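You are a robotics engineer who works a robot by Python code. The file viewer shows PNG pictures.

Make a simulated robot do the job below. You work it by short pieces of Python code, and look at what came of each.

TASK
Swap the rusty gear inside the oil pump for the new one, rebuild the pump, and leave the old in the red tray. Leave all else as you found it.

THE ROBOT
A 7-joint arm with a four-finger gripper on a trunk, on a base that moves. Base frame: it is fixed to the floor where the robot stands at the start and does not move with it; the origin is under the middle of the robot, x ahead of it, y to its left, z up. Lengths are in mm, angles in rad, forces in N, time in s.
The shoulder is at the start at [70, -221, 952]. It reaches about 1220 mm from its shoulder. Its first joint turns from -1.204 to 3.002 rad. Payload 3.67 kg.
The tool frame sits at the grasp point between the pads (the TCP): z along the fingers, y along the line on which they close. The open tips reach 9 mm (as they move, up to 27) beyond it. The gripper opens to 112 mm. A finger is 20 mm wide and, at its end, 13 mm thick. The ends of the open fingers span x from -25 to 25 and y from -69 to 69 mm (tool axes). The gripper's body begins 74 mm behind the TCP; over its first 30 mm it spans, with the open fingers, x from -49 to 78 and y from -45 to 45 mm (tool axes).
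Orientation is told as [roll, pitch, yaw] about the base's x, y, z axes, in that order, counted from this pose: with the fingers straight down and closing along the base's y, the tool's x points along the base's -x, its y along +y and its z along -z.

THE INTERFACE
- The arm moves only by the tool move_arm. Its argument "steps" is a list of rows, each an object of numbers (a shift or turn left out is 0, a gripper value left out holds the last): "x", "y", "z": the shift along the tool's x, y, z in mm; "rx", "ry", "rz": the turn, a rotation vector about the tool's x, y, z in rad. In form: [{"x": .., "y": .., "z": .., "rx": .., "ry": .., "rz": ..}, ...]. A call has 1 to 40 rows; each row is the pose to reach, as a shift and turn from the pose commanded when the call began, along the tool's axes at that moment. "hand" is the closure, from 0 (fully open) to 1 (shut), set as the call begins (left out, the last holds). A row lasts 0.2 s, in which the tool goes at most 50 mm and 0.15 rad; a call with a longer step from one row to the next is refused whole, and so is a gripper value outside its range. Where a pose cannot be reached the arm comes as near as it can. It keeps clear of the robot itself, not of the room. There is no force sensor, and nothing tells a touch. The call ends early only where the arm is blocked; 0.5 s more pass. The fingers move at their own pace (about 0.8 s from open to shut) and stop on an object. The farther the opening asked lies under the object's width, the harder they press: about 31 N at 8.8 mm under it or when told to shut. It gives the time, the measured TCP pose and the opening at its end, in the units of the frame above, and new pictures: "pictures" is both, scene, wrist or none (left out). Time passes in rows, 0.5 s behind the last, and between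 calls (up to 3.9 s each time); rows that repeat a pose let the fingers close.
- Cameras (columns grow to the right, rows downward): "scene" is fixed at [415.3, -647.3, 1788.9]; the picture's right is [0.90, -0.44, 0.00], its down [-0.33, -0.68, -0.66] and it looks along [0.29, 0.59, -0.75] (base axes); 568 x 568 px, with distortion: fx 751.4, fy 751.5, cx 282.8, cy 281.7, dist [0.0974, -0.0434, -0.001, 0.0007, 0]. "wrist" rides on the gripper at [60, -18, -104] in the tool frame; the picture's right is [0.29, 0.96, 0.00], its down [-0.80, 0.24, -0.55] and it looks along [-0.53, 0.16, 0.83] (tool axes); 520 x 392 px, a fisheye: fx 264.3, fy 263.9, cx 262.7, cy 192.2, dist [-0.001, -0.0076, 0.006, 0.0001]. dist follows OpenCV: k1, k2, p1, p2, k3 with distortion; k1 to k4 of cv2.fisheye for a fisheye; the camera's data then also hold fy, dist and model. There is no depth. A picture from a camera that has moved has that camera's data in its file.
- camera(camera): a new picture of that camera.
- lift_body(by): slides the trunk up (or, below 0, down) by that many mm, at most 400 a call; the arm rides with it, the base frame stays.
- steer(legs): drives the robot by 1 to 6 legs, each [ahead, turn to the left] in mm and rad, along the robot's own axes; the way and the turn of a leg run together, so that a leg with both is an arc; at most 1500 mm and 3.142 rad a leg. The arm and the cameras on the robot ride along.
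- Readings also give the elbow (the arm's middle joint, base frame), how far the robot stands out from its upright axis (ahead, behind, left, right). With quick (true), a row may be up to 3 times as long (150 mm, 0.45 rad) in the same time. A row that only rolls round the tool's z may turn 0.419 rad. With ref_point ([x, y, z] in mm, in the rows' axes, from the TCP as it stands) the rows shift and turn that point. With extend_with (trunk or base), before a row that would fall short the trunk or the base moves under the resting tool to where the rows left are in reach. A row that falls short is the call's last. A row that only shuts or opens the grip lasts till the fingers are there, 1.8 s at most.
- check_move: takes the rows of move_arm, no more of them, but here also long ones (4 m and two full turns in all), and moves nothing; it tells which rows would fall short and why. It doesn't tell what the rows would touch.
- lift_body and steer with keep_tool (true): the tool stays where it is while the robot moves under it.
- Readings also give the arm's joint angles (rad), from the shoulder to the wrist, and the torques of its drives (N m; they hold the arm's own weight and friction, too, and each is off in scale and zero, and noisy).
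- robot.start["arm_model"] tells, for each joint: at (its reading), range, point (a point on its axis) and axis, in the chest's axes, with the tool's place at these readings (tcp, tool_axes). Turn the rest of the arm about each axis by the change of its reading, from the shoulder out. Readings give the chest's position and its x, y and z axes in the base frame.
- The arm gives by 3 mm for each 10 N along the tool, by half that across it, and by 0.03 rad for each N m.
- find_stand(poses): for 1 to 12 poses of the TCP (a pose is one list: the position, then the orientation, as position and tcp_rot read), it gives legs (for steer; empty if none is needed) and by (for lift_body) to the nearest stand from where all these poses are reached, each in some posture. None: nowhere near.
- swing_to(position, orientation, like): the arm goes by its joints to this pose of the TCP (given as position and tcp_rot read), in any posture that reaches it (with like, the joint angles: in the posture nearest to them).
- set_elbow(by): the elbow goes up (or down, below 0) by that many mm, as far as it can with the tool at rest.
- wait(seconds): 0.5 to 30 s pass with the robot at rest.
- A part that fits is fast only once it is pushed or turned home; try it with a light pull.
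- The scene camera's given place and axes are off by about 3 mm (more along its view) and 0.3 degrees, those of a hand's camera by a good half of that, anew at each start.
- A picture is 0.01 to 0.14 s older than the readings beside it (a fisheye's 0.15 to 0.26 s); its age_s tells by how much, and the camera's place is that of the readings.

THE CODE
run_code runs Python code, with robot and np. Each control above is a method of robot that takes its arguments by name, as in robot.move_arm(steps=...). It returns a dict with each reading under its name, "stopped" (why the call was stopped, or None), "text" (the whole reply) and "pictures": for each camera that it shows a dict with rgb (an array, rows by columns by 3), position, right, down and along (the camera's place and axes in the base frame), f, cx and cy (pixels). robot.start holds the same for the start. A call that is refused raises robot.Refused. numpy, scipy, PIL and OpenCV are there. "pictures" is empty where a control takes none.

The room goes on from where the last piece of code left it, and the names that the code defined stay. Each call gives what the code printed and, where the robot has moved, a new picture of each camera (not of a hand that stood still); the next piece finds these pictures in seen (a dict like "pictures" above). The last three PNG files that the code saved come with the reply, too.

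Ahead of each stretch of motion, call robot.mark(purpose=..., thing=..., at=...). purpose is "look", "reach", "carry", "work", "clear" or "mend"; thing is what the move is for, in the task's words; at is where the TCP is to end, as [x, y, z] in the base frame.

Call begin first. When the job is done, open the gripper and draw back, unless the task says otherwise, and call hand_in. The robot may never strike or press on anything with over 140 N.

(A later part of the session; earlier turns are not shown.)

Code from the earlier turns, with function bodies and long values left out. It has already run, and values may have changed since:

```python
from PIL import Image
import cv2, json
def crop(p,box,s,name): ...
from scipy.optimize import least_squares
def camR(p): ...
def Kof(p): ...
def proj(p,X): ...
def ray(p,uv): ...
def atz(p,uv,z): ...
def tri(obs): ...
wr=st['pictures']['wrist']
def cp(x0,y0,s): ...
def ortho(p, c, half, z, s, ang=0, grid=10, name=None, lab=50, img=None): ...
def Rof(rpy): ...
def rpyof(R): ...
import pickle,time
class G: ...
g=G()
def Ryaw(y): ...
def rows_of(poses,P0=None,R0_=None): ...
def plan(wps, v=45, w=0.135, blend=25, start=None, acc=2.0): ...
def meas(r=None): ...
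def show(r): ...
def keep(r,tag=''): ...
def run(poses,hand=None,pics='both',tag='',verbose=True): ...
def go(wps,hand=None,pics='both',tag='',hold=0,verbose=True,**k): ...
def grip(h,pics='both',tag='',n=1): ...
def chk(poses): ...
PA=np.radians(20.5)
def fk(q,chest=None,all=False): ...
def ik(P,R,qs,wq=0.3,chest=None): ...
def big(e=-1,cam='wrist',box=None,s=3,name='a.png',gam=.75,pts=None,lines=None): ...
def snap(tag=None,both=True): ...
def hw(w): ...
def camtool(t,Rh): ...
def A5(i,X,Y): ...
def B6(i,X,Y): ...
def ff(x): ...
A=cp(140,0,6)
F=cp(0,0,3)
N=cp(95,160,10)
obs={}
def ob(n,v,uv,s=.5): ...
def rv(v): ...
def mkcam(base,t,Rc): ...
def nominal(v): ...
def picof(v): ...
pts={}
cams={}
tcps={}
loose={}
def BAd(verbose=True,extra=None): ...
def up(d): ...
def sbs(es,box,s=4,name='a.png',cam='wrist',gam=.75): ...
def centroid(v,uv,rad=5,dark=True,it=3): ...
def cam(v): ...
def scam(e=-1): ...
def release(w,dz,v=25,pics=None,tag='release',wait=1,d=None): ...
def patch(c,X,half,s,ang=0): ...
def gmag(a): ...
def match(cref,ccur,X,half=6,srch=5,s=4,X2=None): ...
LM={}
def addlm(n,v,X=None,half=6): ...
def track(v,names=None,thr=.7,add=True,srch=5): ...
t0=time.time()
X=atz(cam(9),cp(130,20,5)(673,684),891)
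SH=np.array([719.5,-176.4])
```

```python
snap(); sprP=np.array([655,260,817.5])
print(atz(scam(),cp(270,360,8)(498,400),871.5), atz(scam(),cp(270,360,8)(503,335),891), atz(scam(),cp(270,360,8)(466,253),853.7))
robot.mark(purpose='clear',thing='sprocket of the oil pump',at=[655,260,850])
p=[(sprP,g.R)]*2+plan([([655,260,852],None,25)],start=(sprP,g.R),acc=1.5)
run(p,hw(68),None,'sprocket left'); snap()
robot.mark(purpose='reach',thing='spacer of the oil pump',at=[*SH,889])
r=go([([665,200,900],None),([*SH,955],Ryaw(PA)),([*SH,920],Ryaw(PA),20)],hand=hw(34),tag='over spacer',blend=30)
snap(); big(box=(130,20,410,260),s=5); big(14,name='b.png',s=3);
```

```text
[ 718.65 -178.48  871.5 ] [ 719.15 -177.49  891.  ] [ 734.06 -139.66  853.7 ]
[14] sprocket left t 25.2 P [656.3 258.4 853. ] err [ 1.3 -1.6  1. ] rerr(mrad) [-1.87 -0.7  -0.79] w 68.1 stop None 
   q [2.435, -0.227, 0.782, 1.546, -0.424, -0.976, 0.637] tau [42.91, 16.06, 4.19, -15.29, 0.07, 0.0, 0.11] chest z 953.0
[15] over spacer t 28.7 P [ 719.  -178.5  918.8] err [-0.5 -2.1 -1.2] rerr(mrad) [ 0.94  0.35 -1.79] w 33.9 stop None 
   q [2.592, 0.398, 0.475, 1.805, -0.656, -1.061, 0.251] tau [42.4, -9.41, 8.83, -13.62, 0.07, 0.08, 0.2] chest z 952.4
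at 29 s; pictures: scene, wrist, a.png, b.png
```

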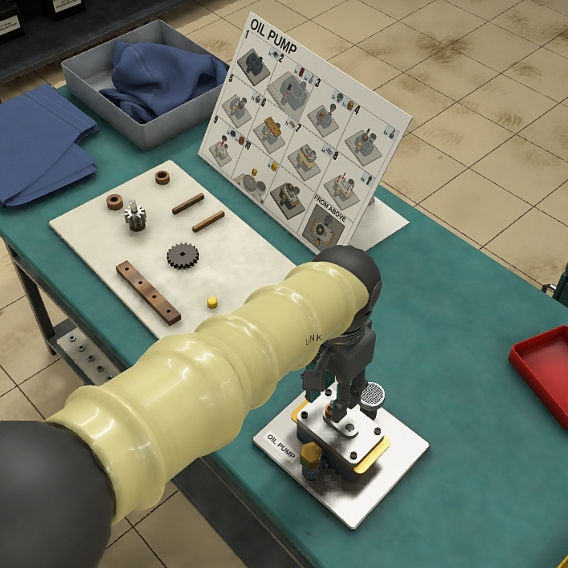

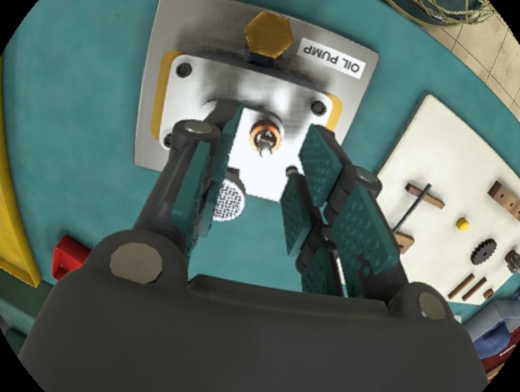

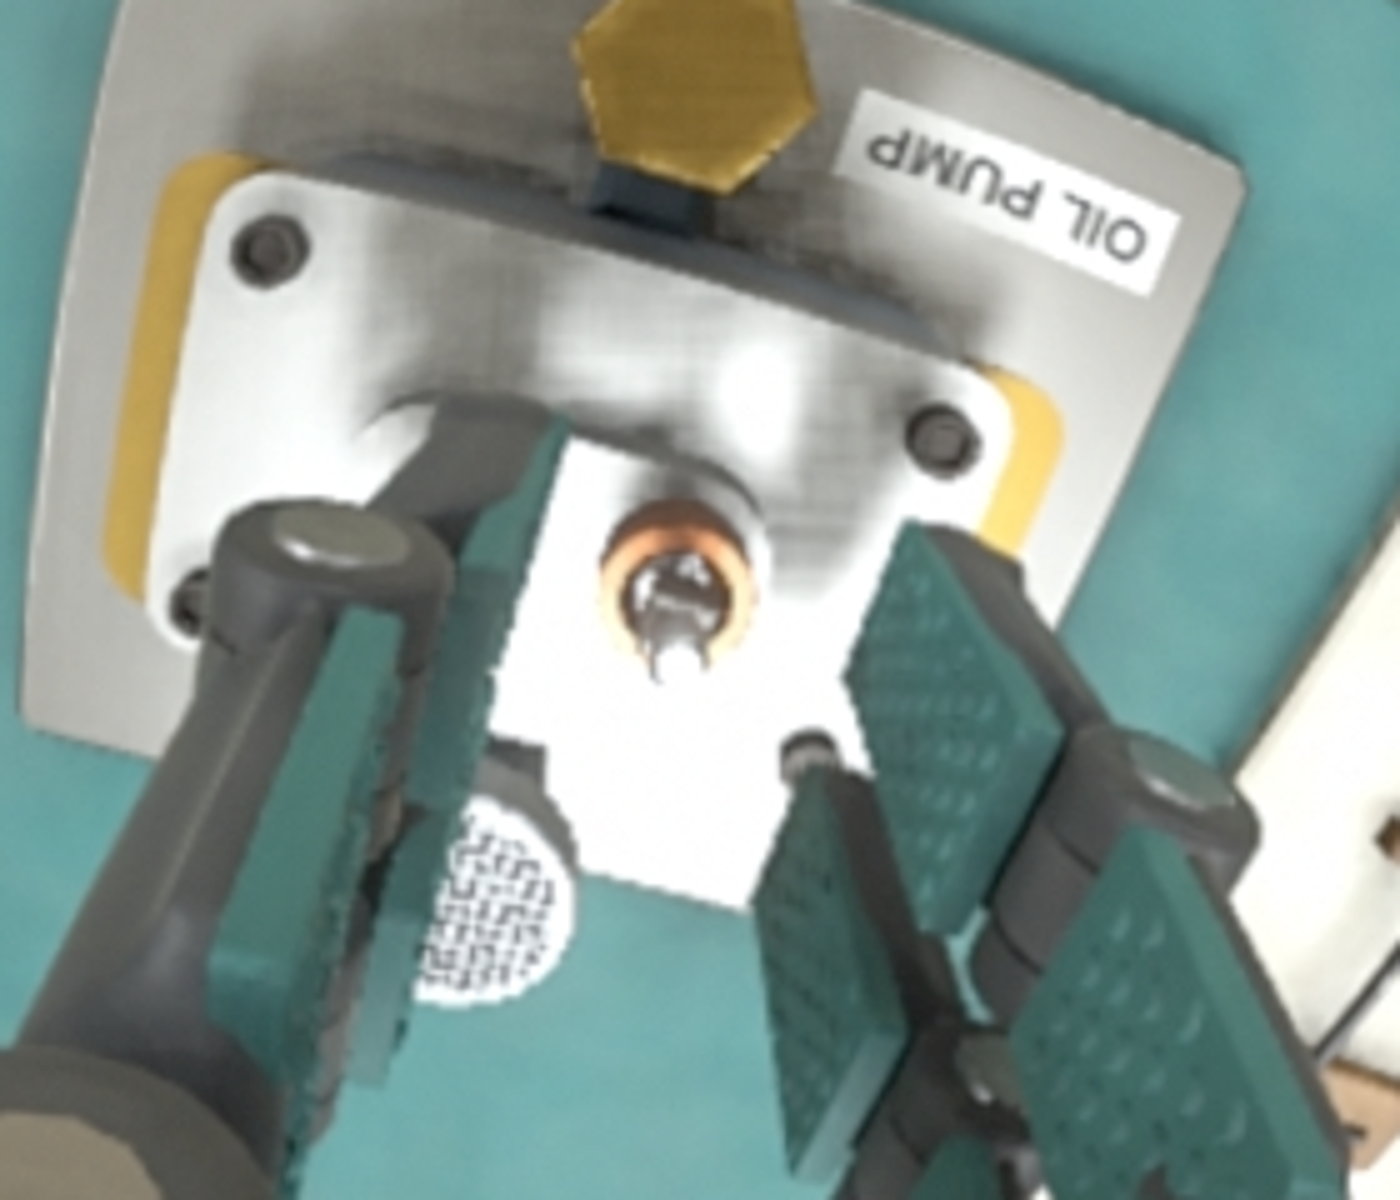

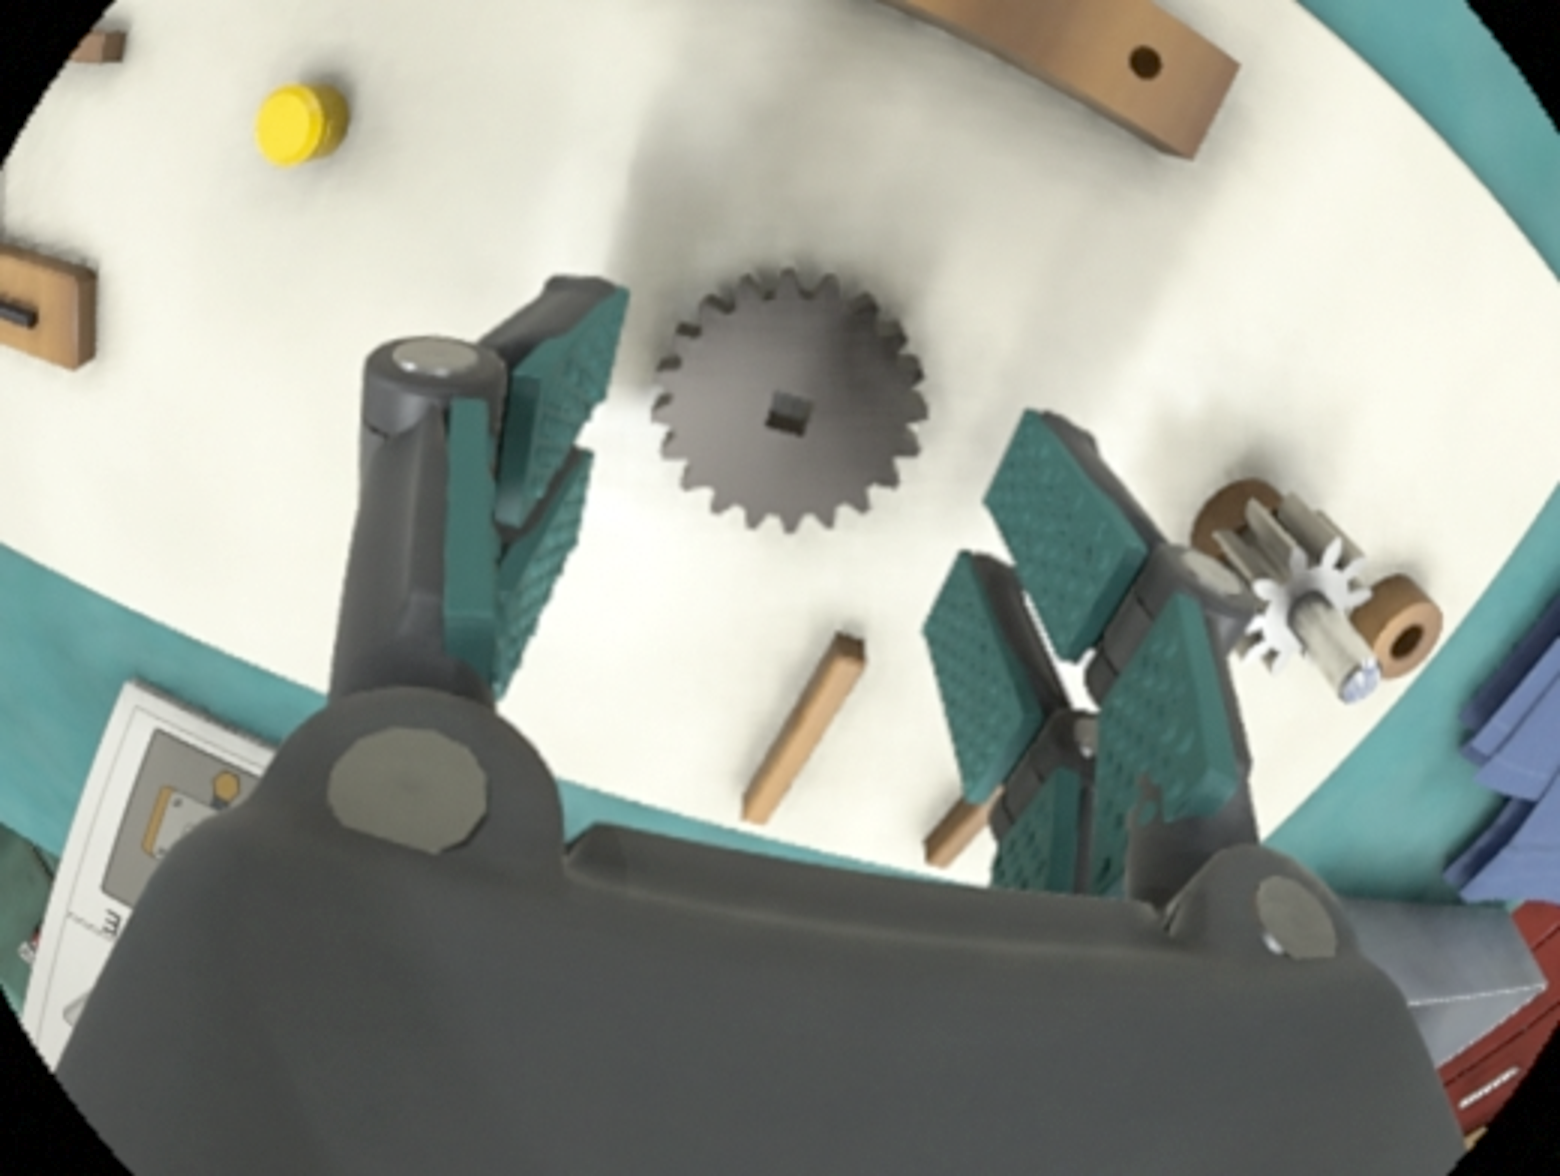

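```python
for v in(13,14,15,11): print(v,{n:round(s_,2) for n,(uv,s_) in track(v).items()})
loose[13]=6; loose[11]=2
ob('blkC',14,F(1241,66),.6); ob('blkD',14,F(1193,159),.6); ob('ringA',14,F(1407,641),.6); ob('ringA','s',N(190,390),.4)
ob('gtop',14,F(1358,685),.6); ob('gtop','s',N(374,415),.5); ob('gtop',8,cp(0,0,2)(1026,512),1)
ob('sprm',14,F(789,416),.4); ob('sprm','s',centroid(scam(15),(182.5,255),3.5),.7)
ob('capm',14,F(288,126),.5); ob('capm',8,cp(0,0,2)(525,284),.5); ob('capm',9,(463.5,226.5),1.)
ob('stub',9,cp(130,20,5)(673,686)); ob('stub','s',cp(270,360,8)(503,335)); ob('stub',11,cp(160,30,4)(418,560)); ob('stub',15,cp(130,20,5)(679,664),.8)
ob('spacer',15,cp(130,20,5)(678,600)); ob('spacer','s',cp(270,360,8)(498,398))
ob('bFL','s',cp(270,360,8)(466,253)); ob('bFL',15,cp(130,20,5)(809,765),1)
ob('bNR',15,cp(130,20,5)(267,253));ob('bNL',15,cp(130,20,5)(943,443));ob('bNR',9,cp(130,20,5)(252,260));ob('bNL',9,cp(130,20,5)(944,454))
BAd(False)
for v in(11,13,14,15): print(v,tcps[v][0]-nominal(v)[0])
for n in('ringA','gtop','sprm','capm','stub','spacer','bNR','bNL','bFR','bFL','hole4','idler'): print(n,pts[n])
ims=[ortho(cam(11),SH,36,882.5,7,lab=10),ortho(cam(13),(655,260),36,tcps[13][0][2]-15.5,7,lab=10),ortho(cam(14),(655,260),36,799,7,lab=10)]
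Image.fromarray(np.hstack(ims)).save('a.png')
```

```text
13 {'hole4': 0.86}
14 {'hole4': 0.85, 'keyshort': 0.74}
15 {'h4': 0.88, 'h5': 0.78, 'lab1': 0.98, 'lab2': 0.97, 'plNL': 0.97, 'txt0': 0.96, 'txt1': 0.98, 'txt2': 0.94, 'hole2': 0.76, 'keyend': 0.7}
11 {'h5': 0.86, 'lab1': 0.98, 'lab2': 0.98, 'plNL': 0.97, 'txt0': 0.96, 'txt1': 0.95, 'txt2': 0.95}
11 [ 0.33  1.03 -0.06]
13 [-1.36  0.67  0.87]
14 [-0.21 -0.04 -0.53]
15 [-0.04 -0.59  0.07]
ringA [588.03 446.03 807.66]
gtop [608.44 379.81 850.67]
sprm [655.   259.32 803.74]
capm [660.53 134.77 804.74]
stub [ 721.24 -174.06  886.7 ]
spacer [ 721.8  -173.74  864.5 ]
bNR [ 717.   -243.58  854.44]
bNL [ 685.09 -157.49  854.34]
bFR [ 765.81 -225.33  854.25]
bFL [ 732.33 -141.79  858.97]
hole4 [553.36 264.77 806.96]
idler [ 730.45 -207.55  861.88]
at 29 s; pictures: a.png
```

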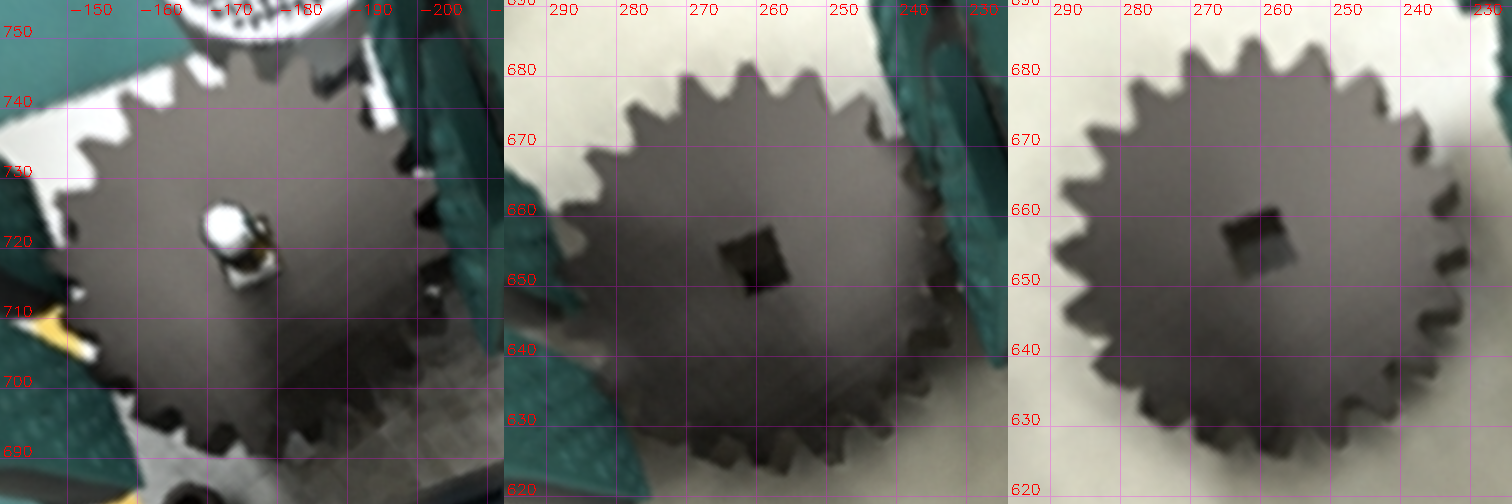

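```python
r=go([([*SH,896],None,16),([*SH,888.5],None,6)],pics=None,tag='at spacer'); snap()
r=grip(1,tag='spacer gripped',pics='wrist'); snap()
robot.mark(purpose='carry',thing='spacer of the oil pump',at=[660,185,818])
r=go([(up(10),None,5)],tag='pull spacer',acc=1)
sbs([len(g.log)-2,len(g.log)-1],(160,30,380,230))
```

```text
[16] at spacer t 29.9 P [ 720.2 -177.5  887.7] err [ 0.7 -1.1 -0.8] rerr(mrad) [ 0.94  0.35 -1.79] w 33.9 stop None 
   q [2.564, 0.387, 0.456, 1.827, -0.67, -1.004, 0.262] tau [42.87, -8.93, 8.95, -13.32, 0.0, 0.09, 0.11] chest z 952.4
[17] spacer gripped t 30.7 P [ 718.8 -179.   888.5] err [-0.7 -2.6  0. ] rerr(mrad) [ 0.94  0.35 -1.79] w 17.0 stop None 
   q [2.566, 0.387, 0.456, 1.827, -0.67, -1.004, 0.262] tau [42.55, -9.53, 9.38, -11.99, 0.14, 0.21, 0.16] chest z 952.4
[18] pull spacer t 31.6 P [ 719.7 -177.3  898.7] err [ 0.2 -0.9  0.2] rerr(mrad) [ 0.94  0.35 -1.79] w 17.1 stop None 
   q [2.573, 0.387, 0.459, 1.819, -0.661, -1.021, 0.255] tau [41.93, -9.86, 9.07, -14.68, 0.56, 0.28, 0.11] chest z 952.4
at 32 s; pictures: scene, wrist, a.png
```

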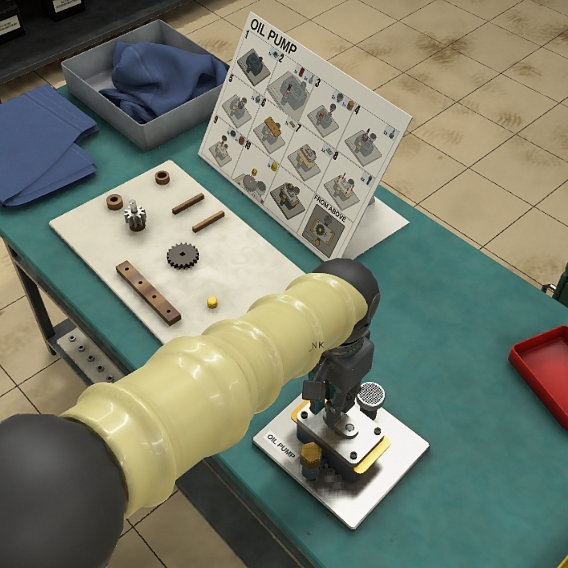

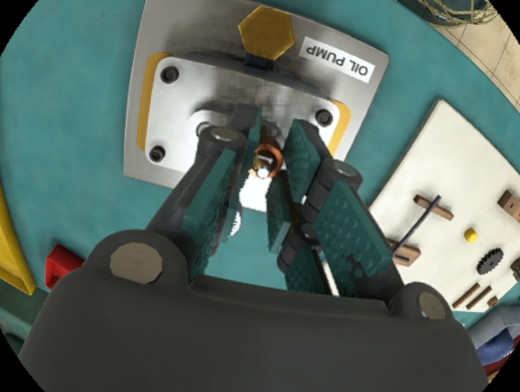

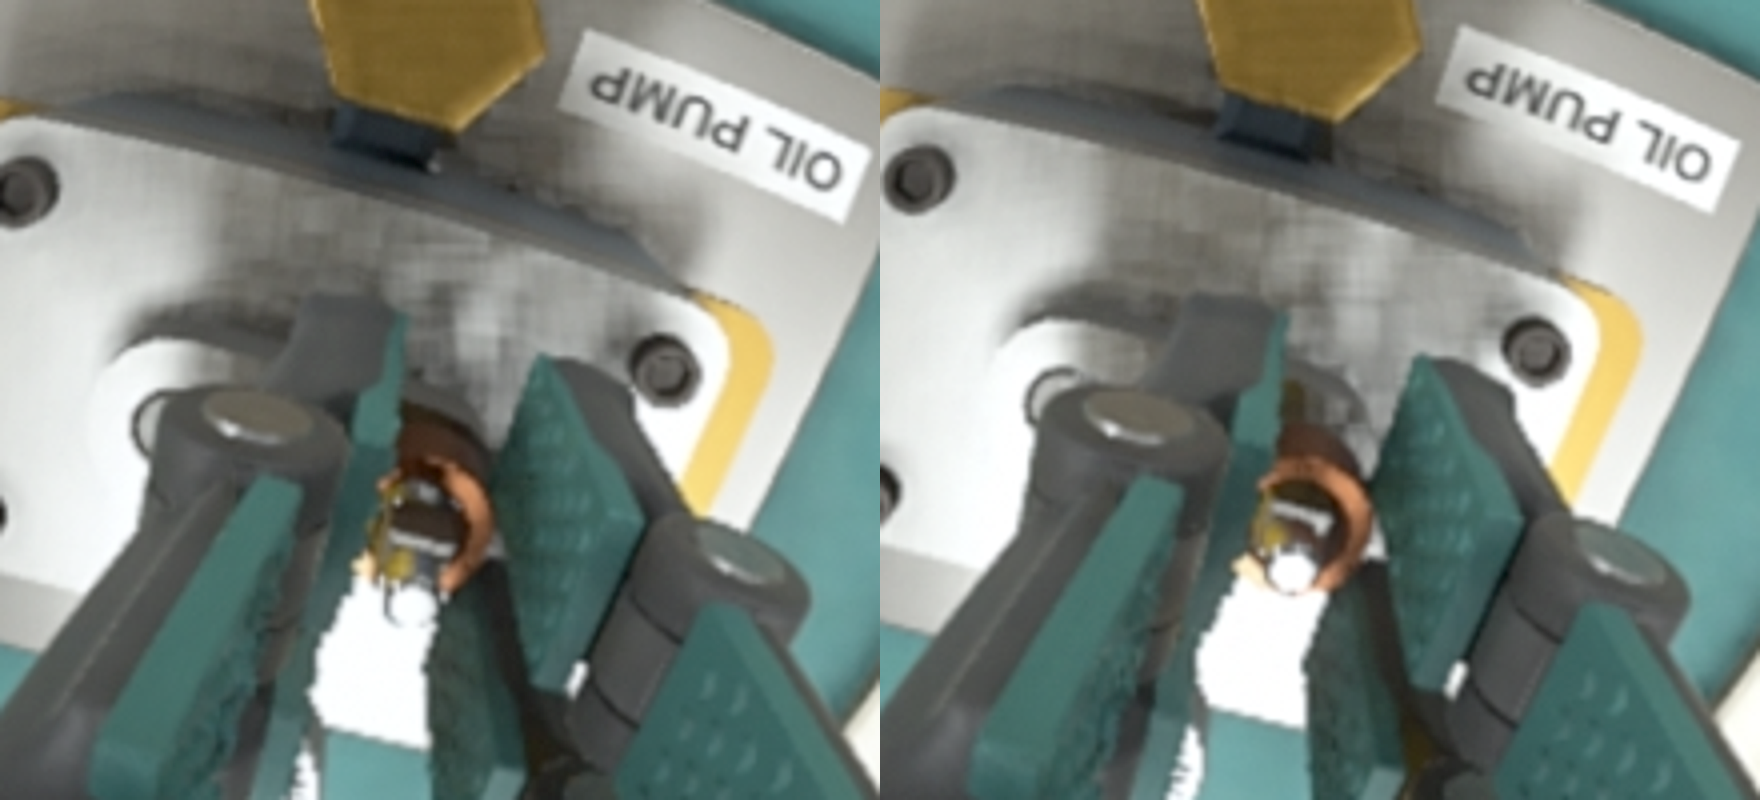

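```python
r=go([([*SH,935],None,16),([690,0,920],None),([660,185,875],None),([660,185,826],None,30),([660,185,817],None,5)],tag='spacer down',blend=30,hold=0)
snap(); big(box=(130,20,410,260),s=4); big(cam='scene',box=(270,360,410,500),s=8,name='b.png');
```

```text
[19] spacer down t 34.8 P [661.8 185.2 820.6] err [1.8 0.2 3.6] rerr(mrad) [ 3.51 -0.83 -1.79] w 17.1 stop None 
   q [2.429, -0.134, 0.719, 1.677, -0.475, -0.88, 0.606] tau [39.61, 12.0, 1.4, -10.35, -0.33, -0.35, 0.15] chest z 952.0
at 35 s; pictures: scene, wrist, a.png, b.png
```

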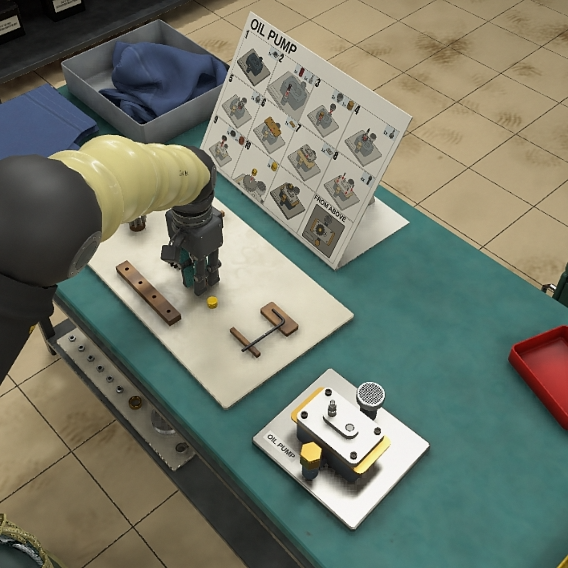

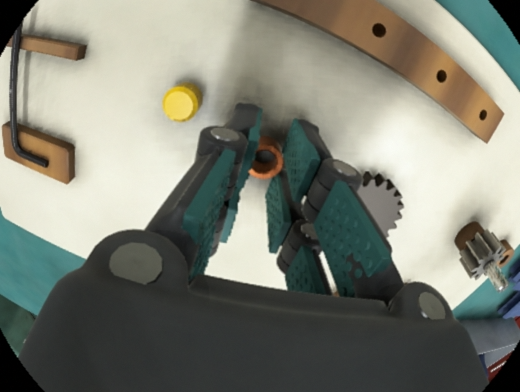

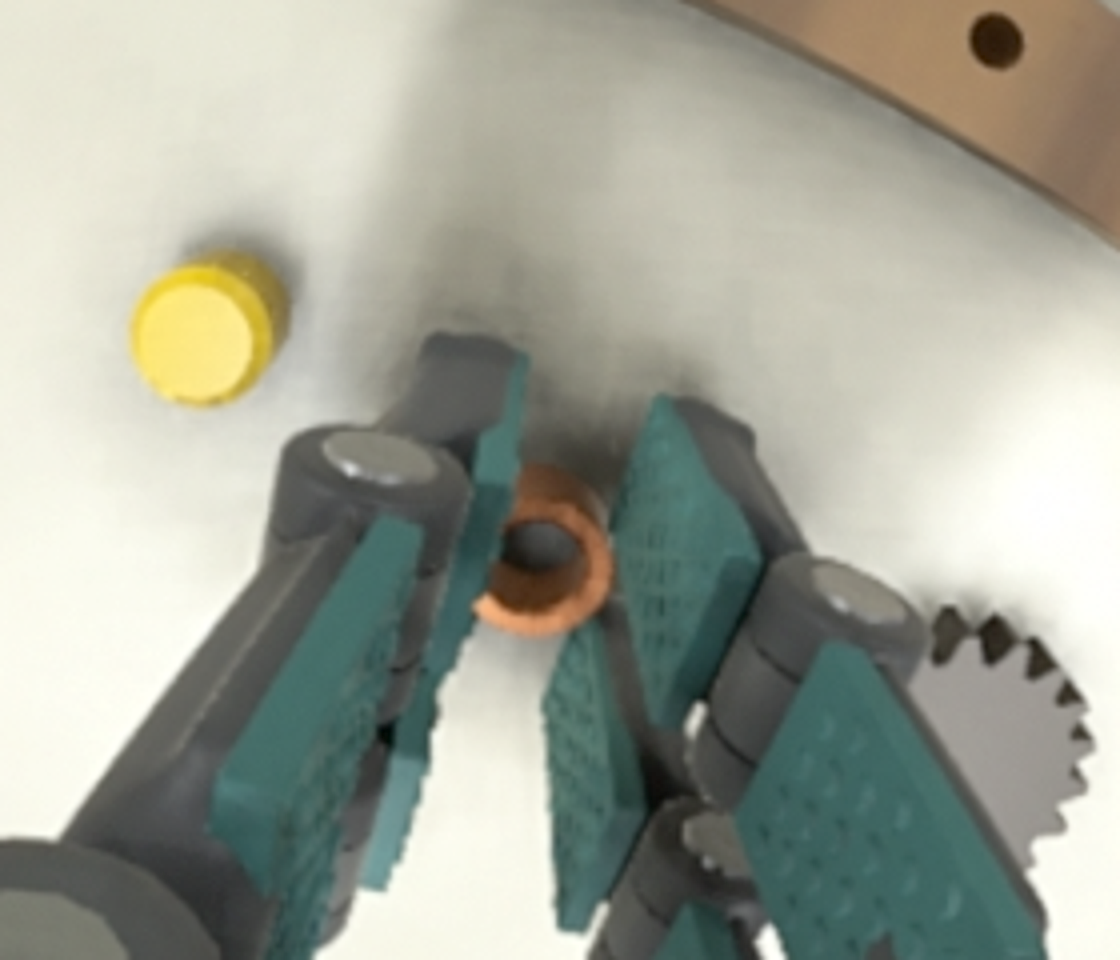

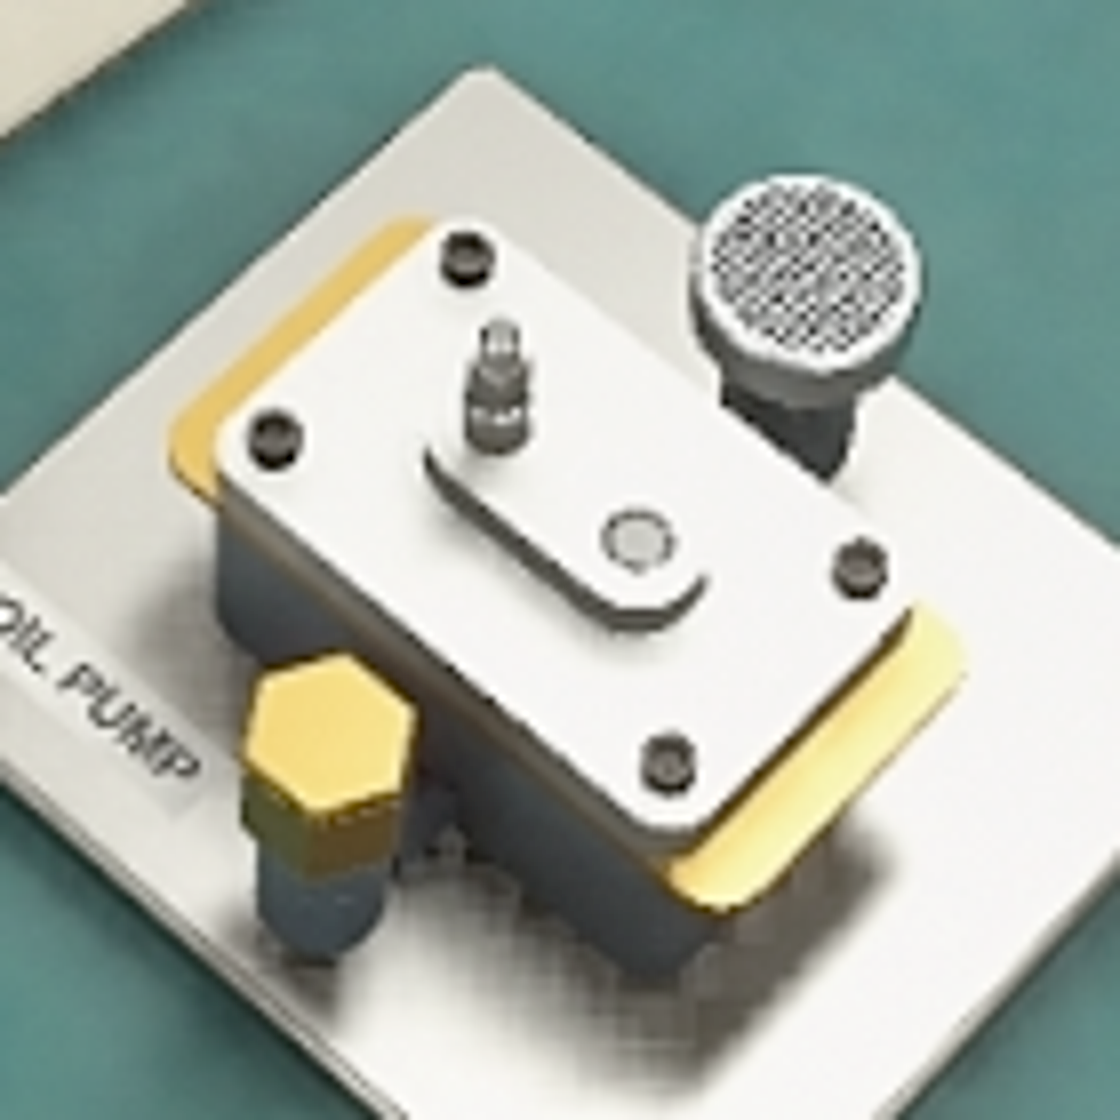

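```python
spcP=np.array([660,185,820.])
for v in(16,17,19): print(v,{n:round(s_,2) for n,(uv,s_) in track(v).items()})
loose[19]=6; loose[17]=2
ob('bNR',17,cp(160,30,4)(22,192),.7);ob('bNL',17,cp(160,30,4)(665,374));ob('bNR',11,cp(160,30,4)(47,177));ob('bNL',11,cp(160,30,4)(658,347))
BAd(False)
for v in(16,17,19): print(v,tcps[v][0]-nominal(v)[0])
print(g.the,[pts[n] for n in('bNR','bNL','bFR')])
PC=np.array([725.45,-191.4]); PA=np.radians(20.35)
def pf(u,v,z):
    u,v,z=np.broadcast_arrays(u,v,z); return np.stack([PC[0]+u*np.cos(PA)-v*np.sin(PA),PC[1]+u*np.sin(PA)+v*np.cos(PA),z*1.],-1)
def circ(c,r,z=None,n=40,ph=0):
    a=np.linspace(0,2*np.pi,n+1)+ph; return np.stack([c[0]+r*np.cos(a),c[1]+r*np.sin(a),np.full(n+1,c[2] if z is None else z)],-1)
def rrect(a,b,r,n=6):
    o=[]
    for k,(su,sv) in enumerate([(1,1),(-1,1),(-1,-1),(1,-1)]):
        t=np.linspace(0,np.pi/2,n)+k*np.pi/2; o+=list(zip(su*(a-r)+r*np.cos(t),sv*(b-r)+r*np.sin(t)))
    o.append(o[0]); o=np.array(o); return np.concatenate([np.linspace(o[i],o[i+1],8 if np.linalg.norm(o[i]-o[i+1])>10 else 2) for i in range(len(o)-1)])
ims=[]
for v in (0,9,16,'s'):
    c=cam(v) if v!='s' else scam(19); ims.append(ortho(c,pf(0,0,0),(45,75),851,6,ang=PA,grid=5,lab=10))
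Image.fromarray(np.vstack([np.hstack(ims[:2]),np.hstack(ims[2:])])).save('a.png')
big(wr,box=(440,255,510,315),s=16,name='b.png',gam=.6);
```

```text
16 {'h4': 0.89, 'h5': 0.76, 'lab1': 0.98, 'lab2': 0.98, 'plNL': 0.96, 'txt0': 0.95, 'txt1': 0.95, 'txt2': 0.92}
17 {'h4': 0.84, 'lab1': 0.99, 'lab2': 0.98, 'plNL': 0.96, 'txt0': 0.94, 'txt1': 0.94, 'txt2': 0.93}
19 {'hole2': 0.97, 'hole3': 0.96, 'hole4': 0.96, 'keyshort': 0.89}
16 [0.05 1.42 0.22]
17 [-0.83  0.59  0.24]
19 [0.72 0.93 3.47]
[  58.22  -18.36 -104.18] [array([ 717.05, -243.77,  854.12]), array([ 685.19, -157.67,  854.3 ]), array([ 765.87, -225.55,  854.07])]
at 35 s; pictures: a.png, b.png
```

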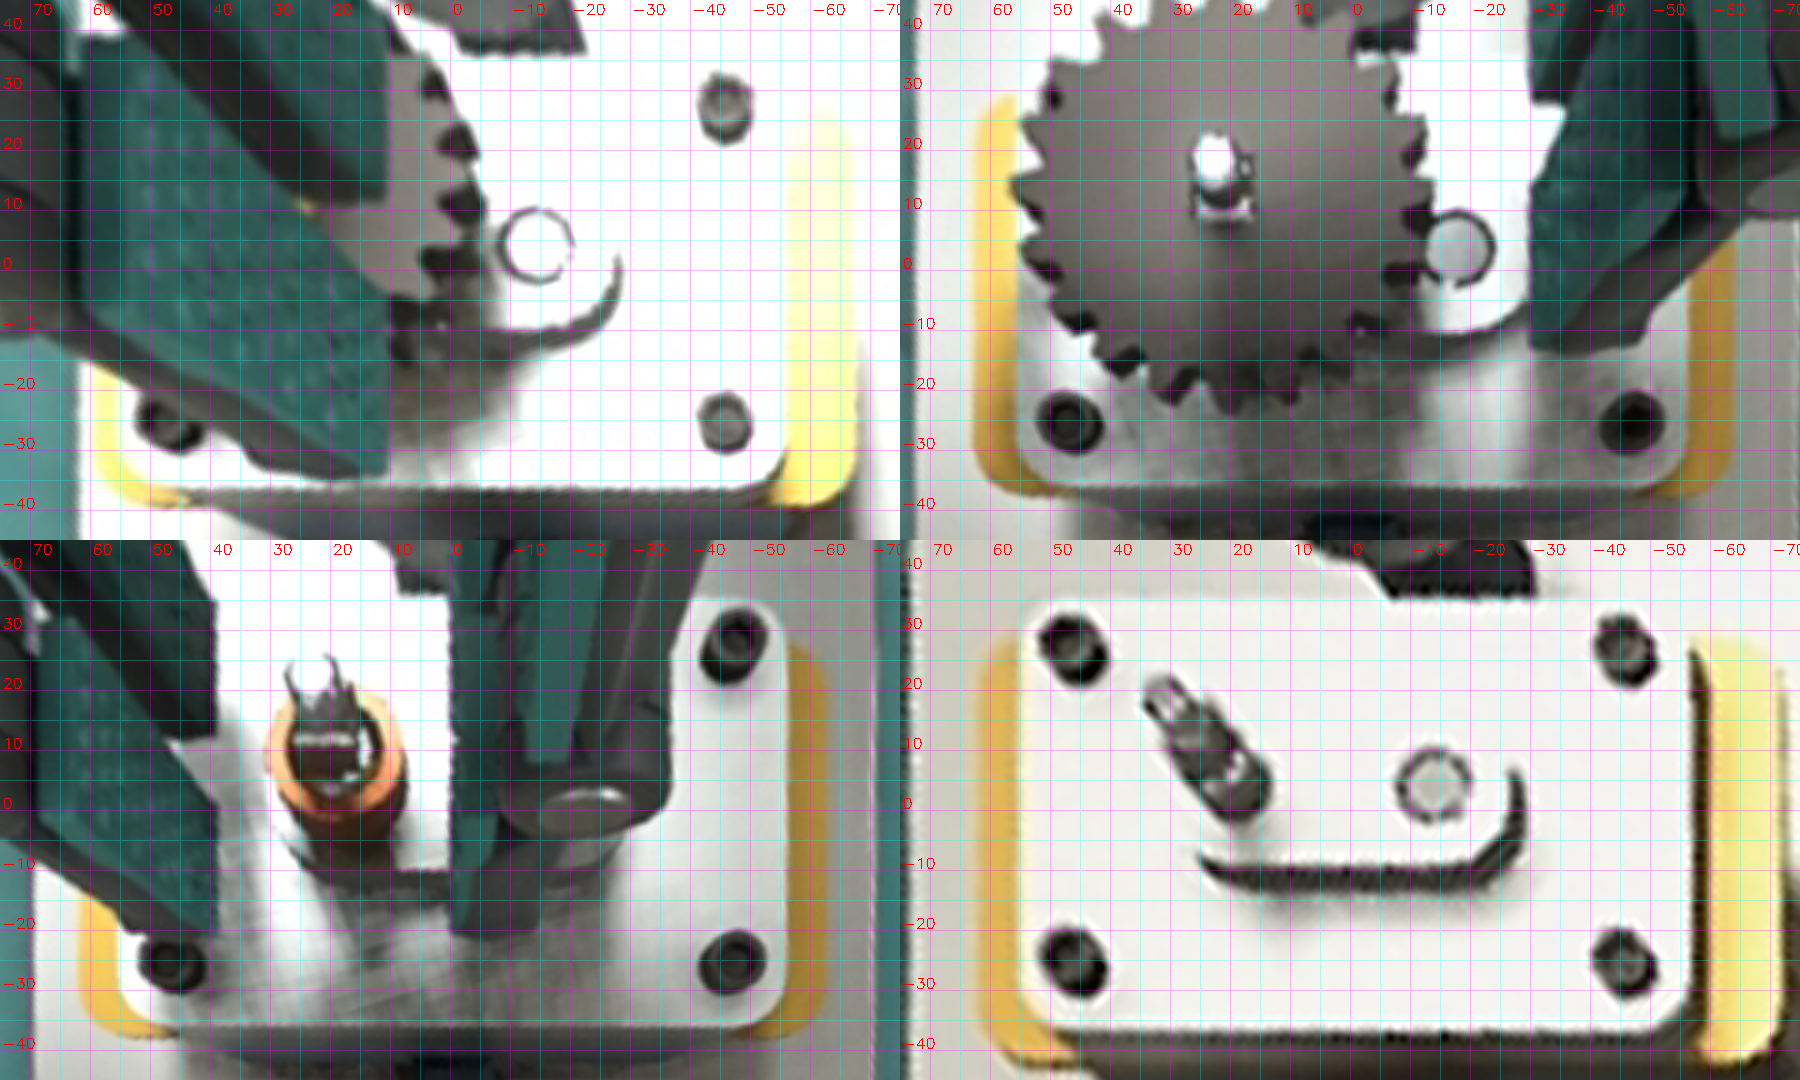

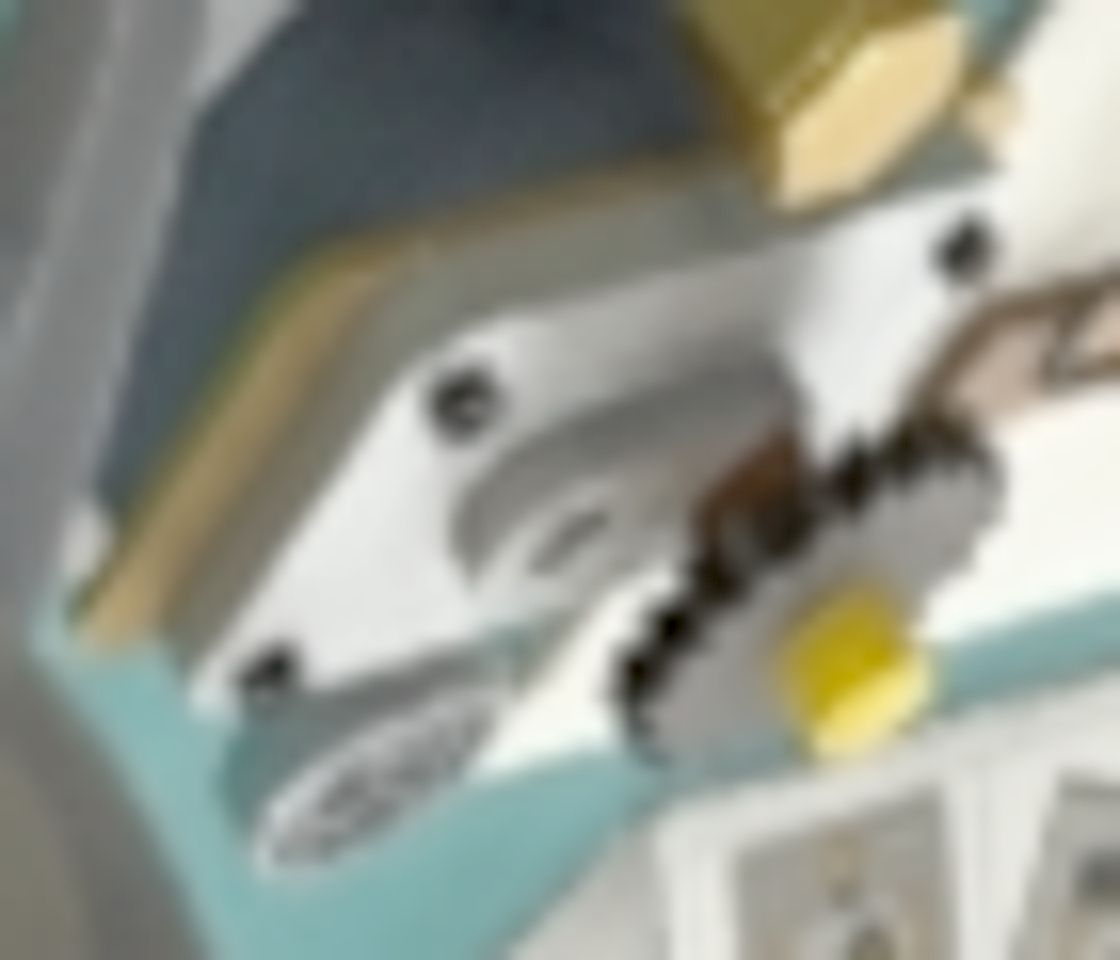

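```python
robot.mark(purpose='clear',thing='spacer of the oil pump',at=[660,185,852])
p=[(spcP,g.R)]*2+plan([([660,185,852],None,25)],start=(spcP,g.R),acc=1.5)
run(p,hw(30),None,'spacer left'); snap()
BU={'NL':(-26,46),'NR':(-26,-46),'FR':(26,-46),'FL':(26,46)}
def bolt(n,z=0): return pf(*BU[n],z)
def tcp_for(pt,yaw,off,z):
    R=Ryaw(yaw); P=np.array([pt[0],pt[1],0.])-R@np.array([off[0],off[1],0.]); P[2]=z; return P,R
y0=PA+np.radians(20)
P,R=tcp_for(bolt('NL'),y0,(10,0),900)
robot.mark(purpose='reach',thing='near left cover bolt',at=[P[0],P[1],877])
r=go([([665,130,895],None),(P+[0,0,35],R),(P,R,20)],hand=hw(19),tag='over NL',blend=30)
snap(); big(box=(160,30,380,230),s=6);
```

```text
[20] spacer left t 36.2 P [661.1 183.7 852.3] err [ 1.1 -1.3  0.3] rerr(mrad) [ 3.51 -0.83 -1.79] w 30.0 stop None 
   q [2.464, -0.117, 0.735, 1.669, -0.454, -0.927, 0.59] tau [42.39, 13.38, 4.39, -13.54, 0.17, 0.06, 0.09] chest z 951.5
[21] over NL t 39.1 P [ 694.3 -152.2  898.9] err [ 1.6  -1.36 -1.1 ] rerr(mrad) [ 1.76  4.11 -1.24] w 18.9 stop None 
   q [2.567, 0.426, 0.546, 1.878, -0.733, -1.045, 0.026] tau [42.1, -7.79, 10.41, -12.05, -0.08, 0.14, 0.23] chest z 951.8
at 39 s; pictures: scene, wrist, a.png
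```

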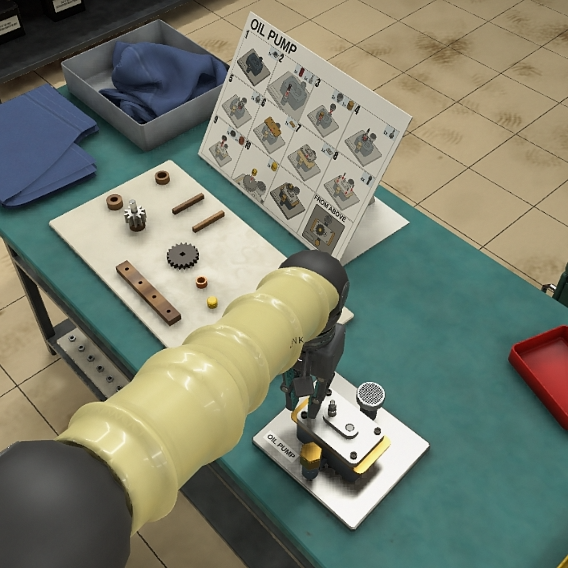

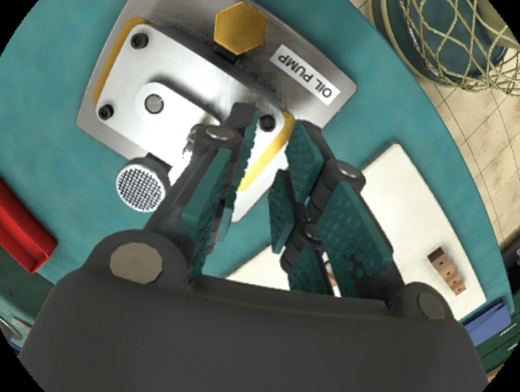

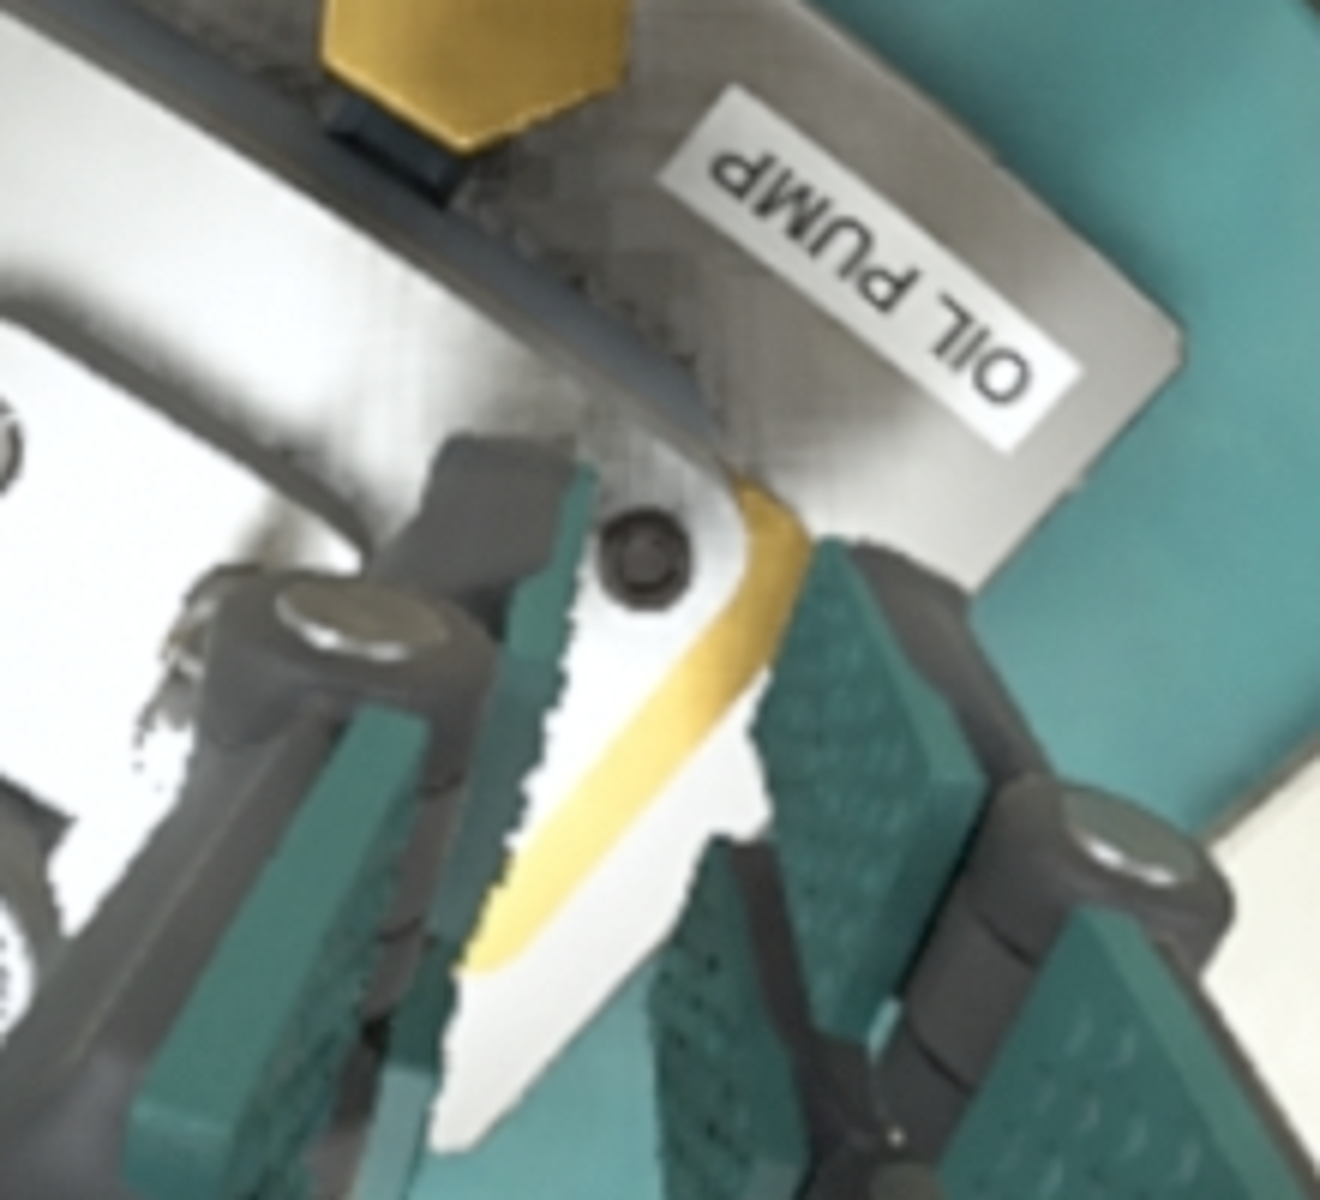

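```python
def tcam(p=None):
    c=camtool(g.the,g.Rhe)
    if p is not None: c['rgb']=p['rgb']
    return c
def intool(uv,zt): return atz(tcam(),uv,zt)
print(intool(cp(160,30,6)(645,562),900-855.5))
# quick camera localisation against fixed marks
def locate(v,names=None,sp=1.5,sr=4,verbose=True,srch=5):
    cams.pop(v,None); o=track(v,names,add=False,srch=srch); P0,R0_=nominal(v); R0_=g.dR@R0_
    X=np.array([pts[n] for n in o]); U=np.array([o[n][0] for n in o]); base=picof(v)
    def mk(d): R=rv(d[3:])@R0_; return mkcam(base,P0+d[:3]+R@g.the,R@g.Rhe),R
    s=least_squares(lambda d:np.r_[((proj(mk(d)[0],X)-U)/.3).ravel(),d[:3]/sp,d[3:]/sr],np.zeros(6),loss='soft_l1')
    cams[v],R=mk(s.x); tcps[v]=(P0+s.x[:3],R)
    if verbose: print('loc',v,'d',s.x,'n',len(o),'res',np.abs(s.fun[:-6]).mean().round(2))
    return s.x
PUMPLM=['h3','h4','h5','lab1','lab2','plNL','txt0','txt1','txt2','str']
locate(21,PUMPLM); print(atz(cam(21),cp(160,30,6)(645,562),855.5),bolt('NL'))
r=go([([P[0],P[1],882],None,12),([P[0],P[1],876],None,4)],tag='at NL',pics='wrist'); snap(); locate(22,PUMPLM)
big(box=(160,30,380,230),s=6);
```

```text
[11.21 -1.17 44.5 ]
loc 21 d [ 0.21  1.55 -1.53  0.12  2.04 -0.63] n 9 res 0.51
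[ 684.8  -157.99  855.5 ] [ 685.08 -157.31    0.  ]
[22] at NL t 40.5 P [ 694.3 -153.   876.4] err [ 1.6  -2.16  0.4 ] rerr(mrad) [ 1.76  4.11 -1.24] w 18.9 stop None 
   q [2.541, 0.424, 0.538, 1.894, -0.756, -1.007, 0.042] tau [40.85, -8.55, 9.61, -13.09, 0.05, -0.02, 0.05] chest z 951.7
loc 22 d [ 0.49  1.15 -0.54  4.03  1.11  0.07] n 9 res 0.45
at 40 s; pictures: scene, wrist, a.png
```

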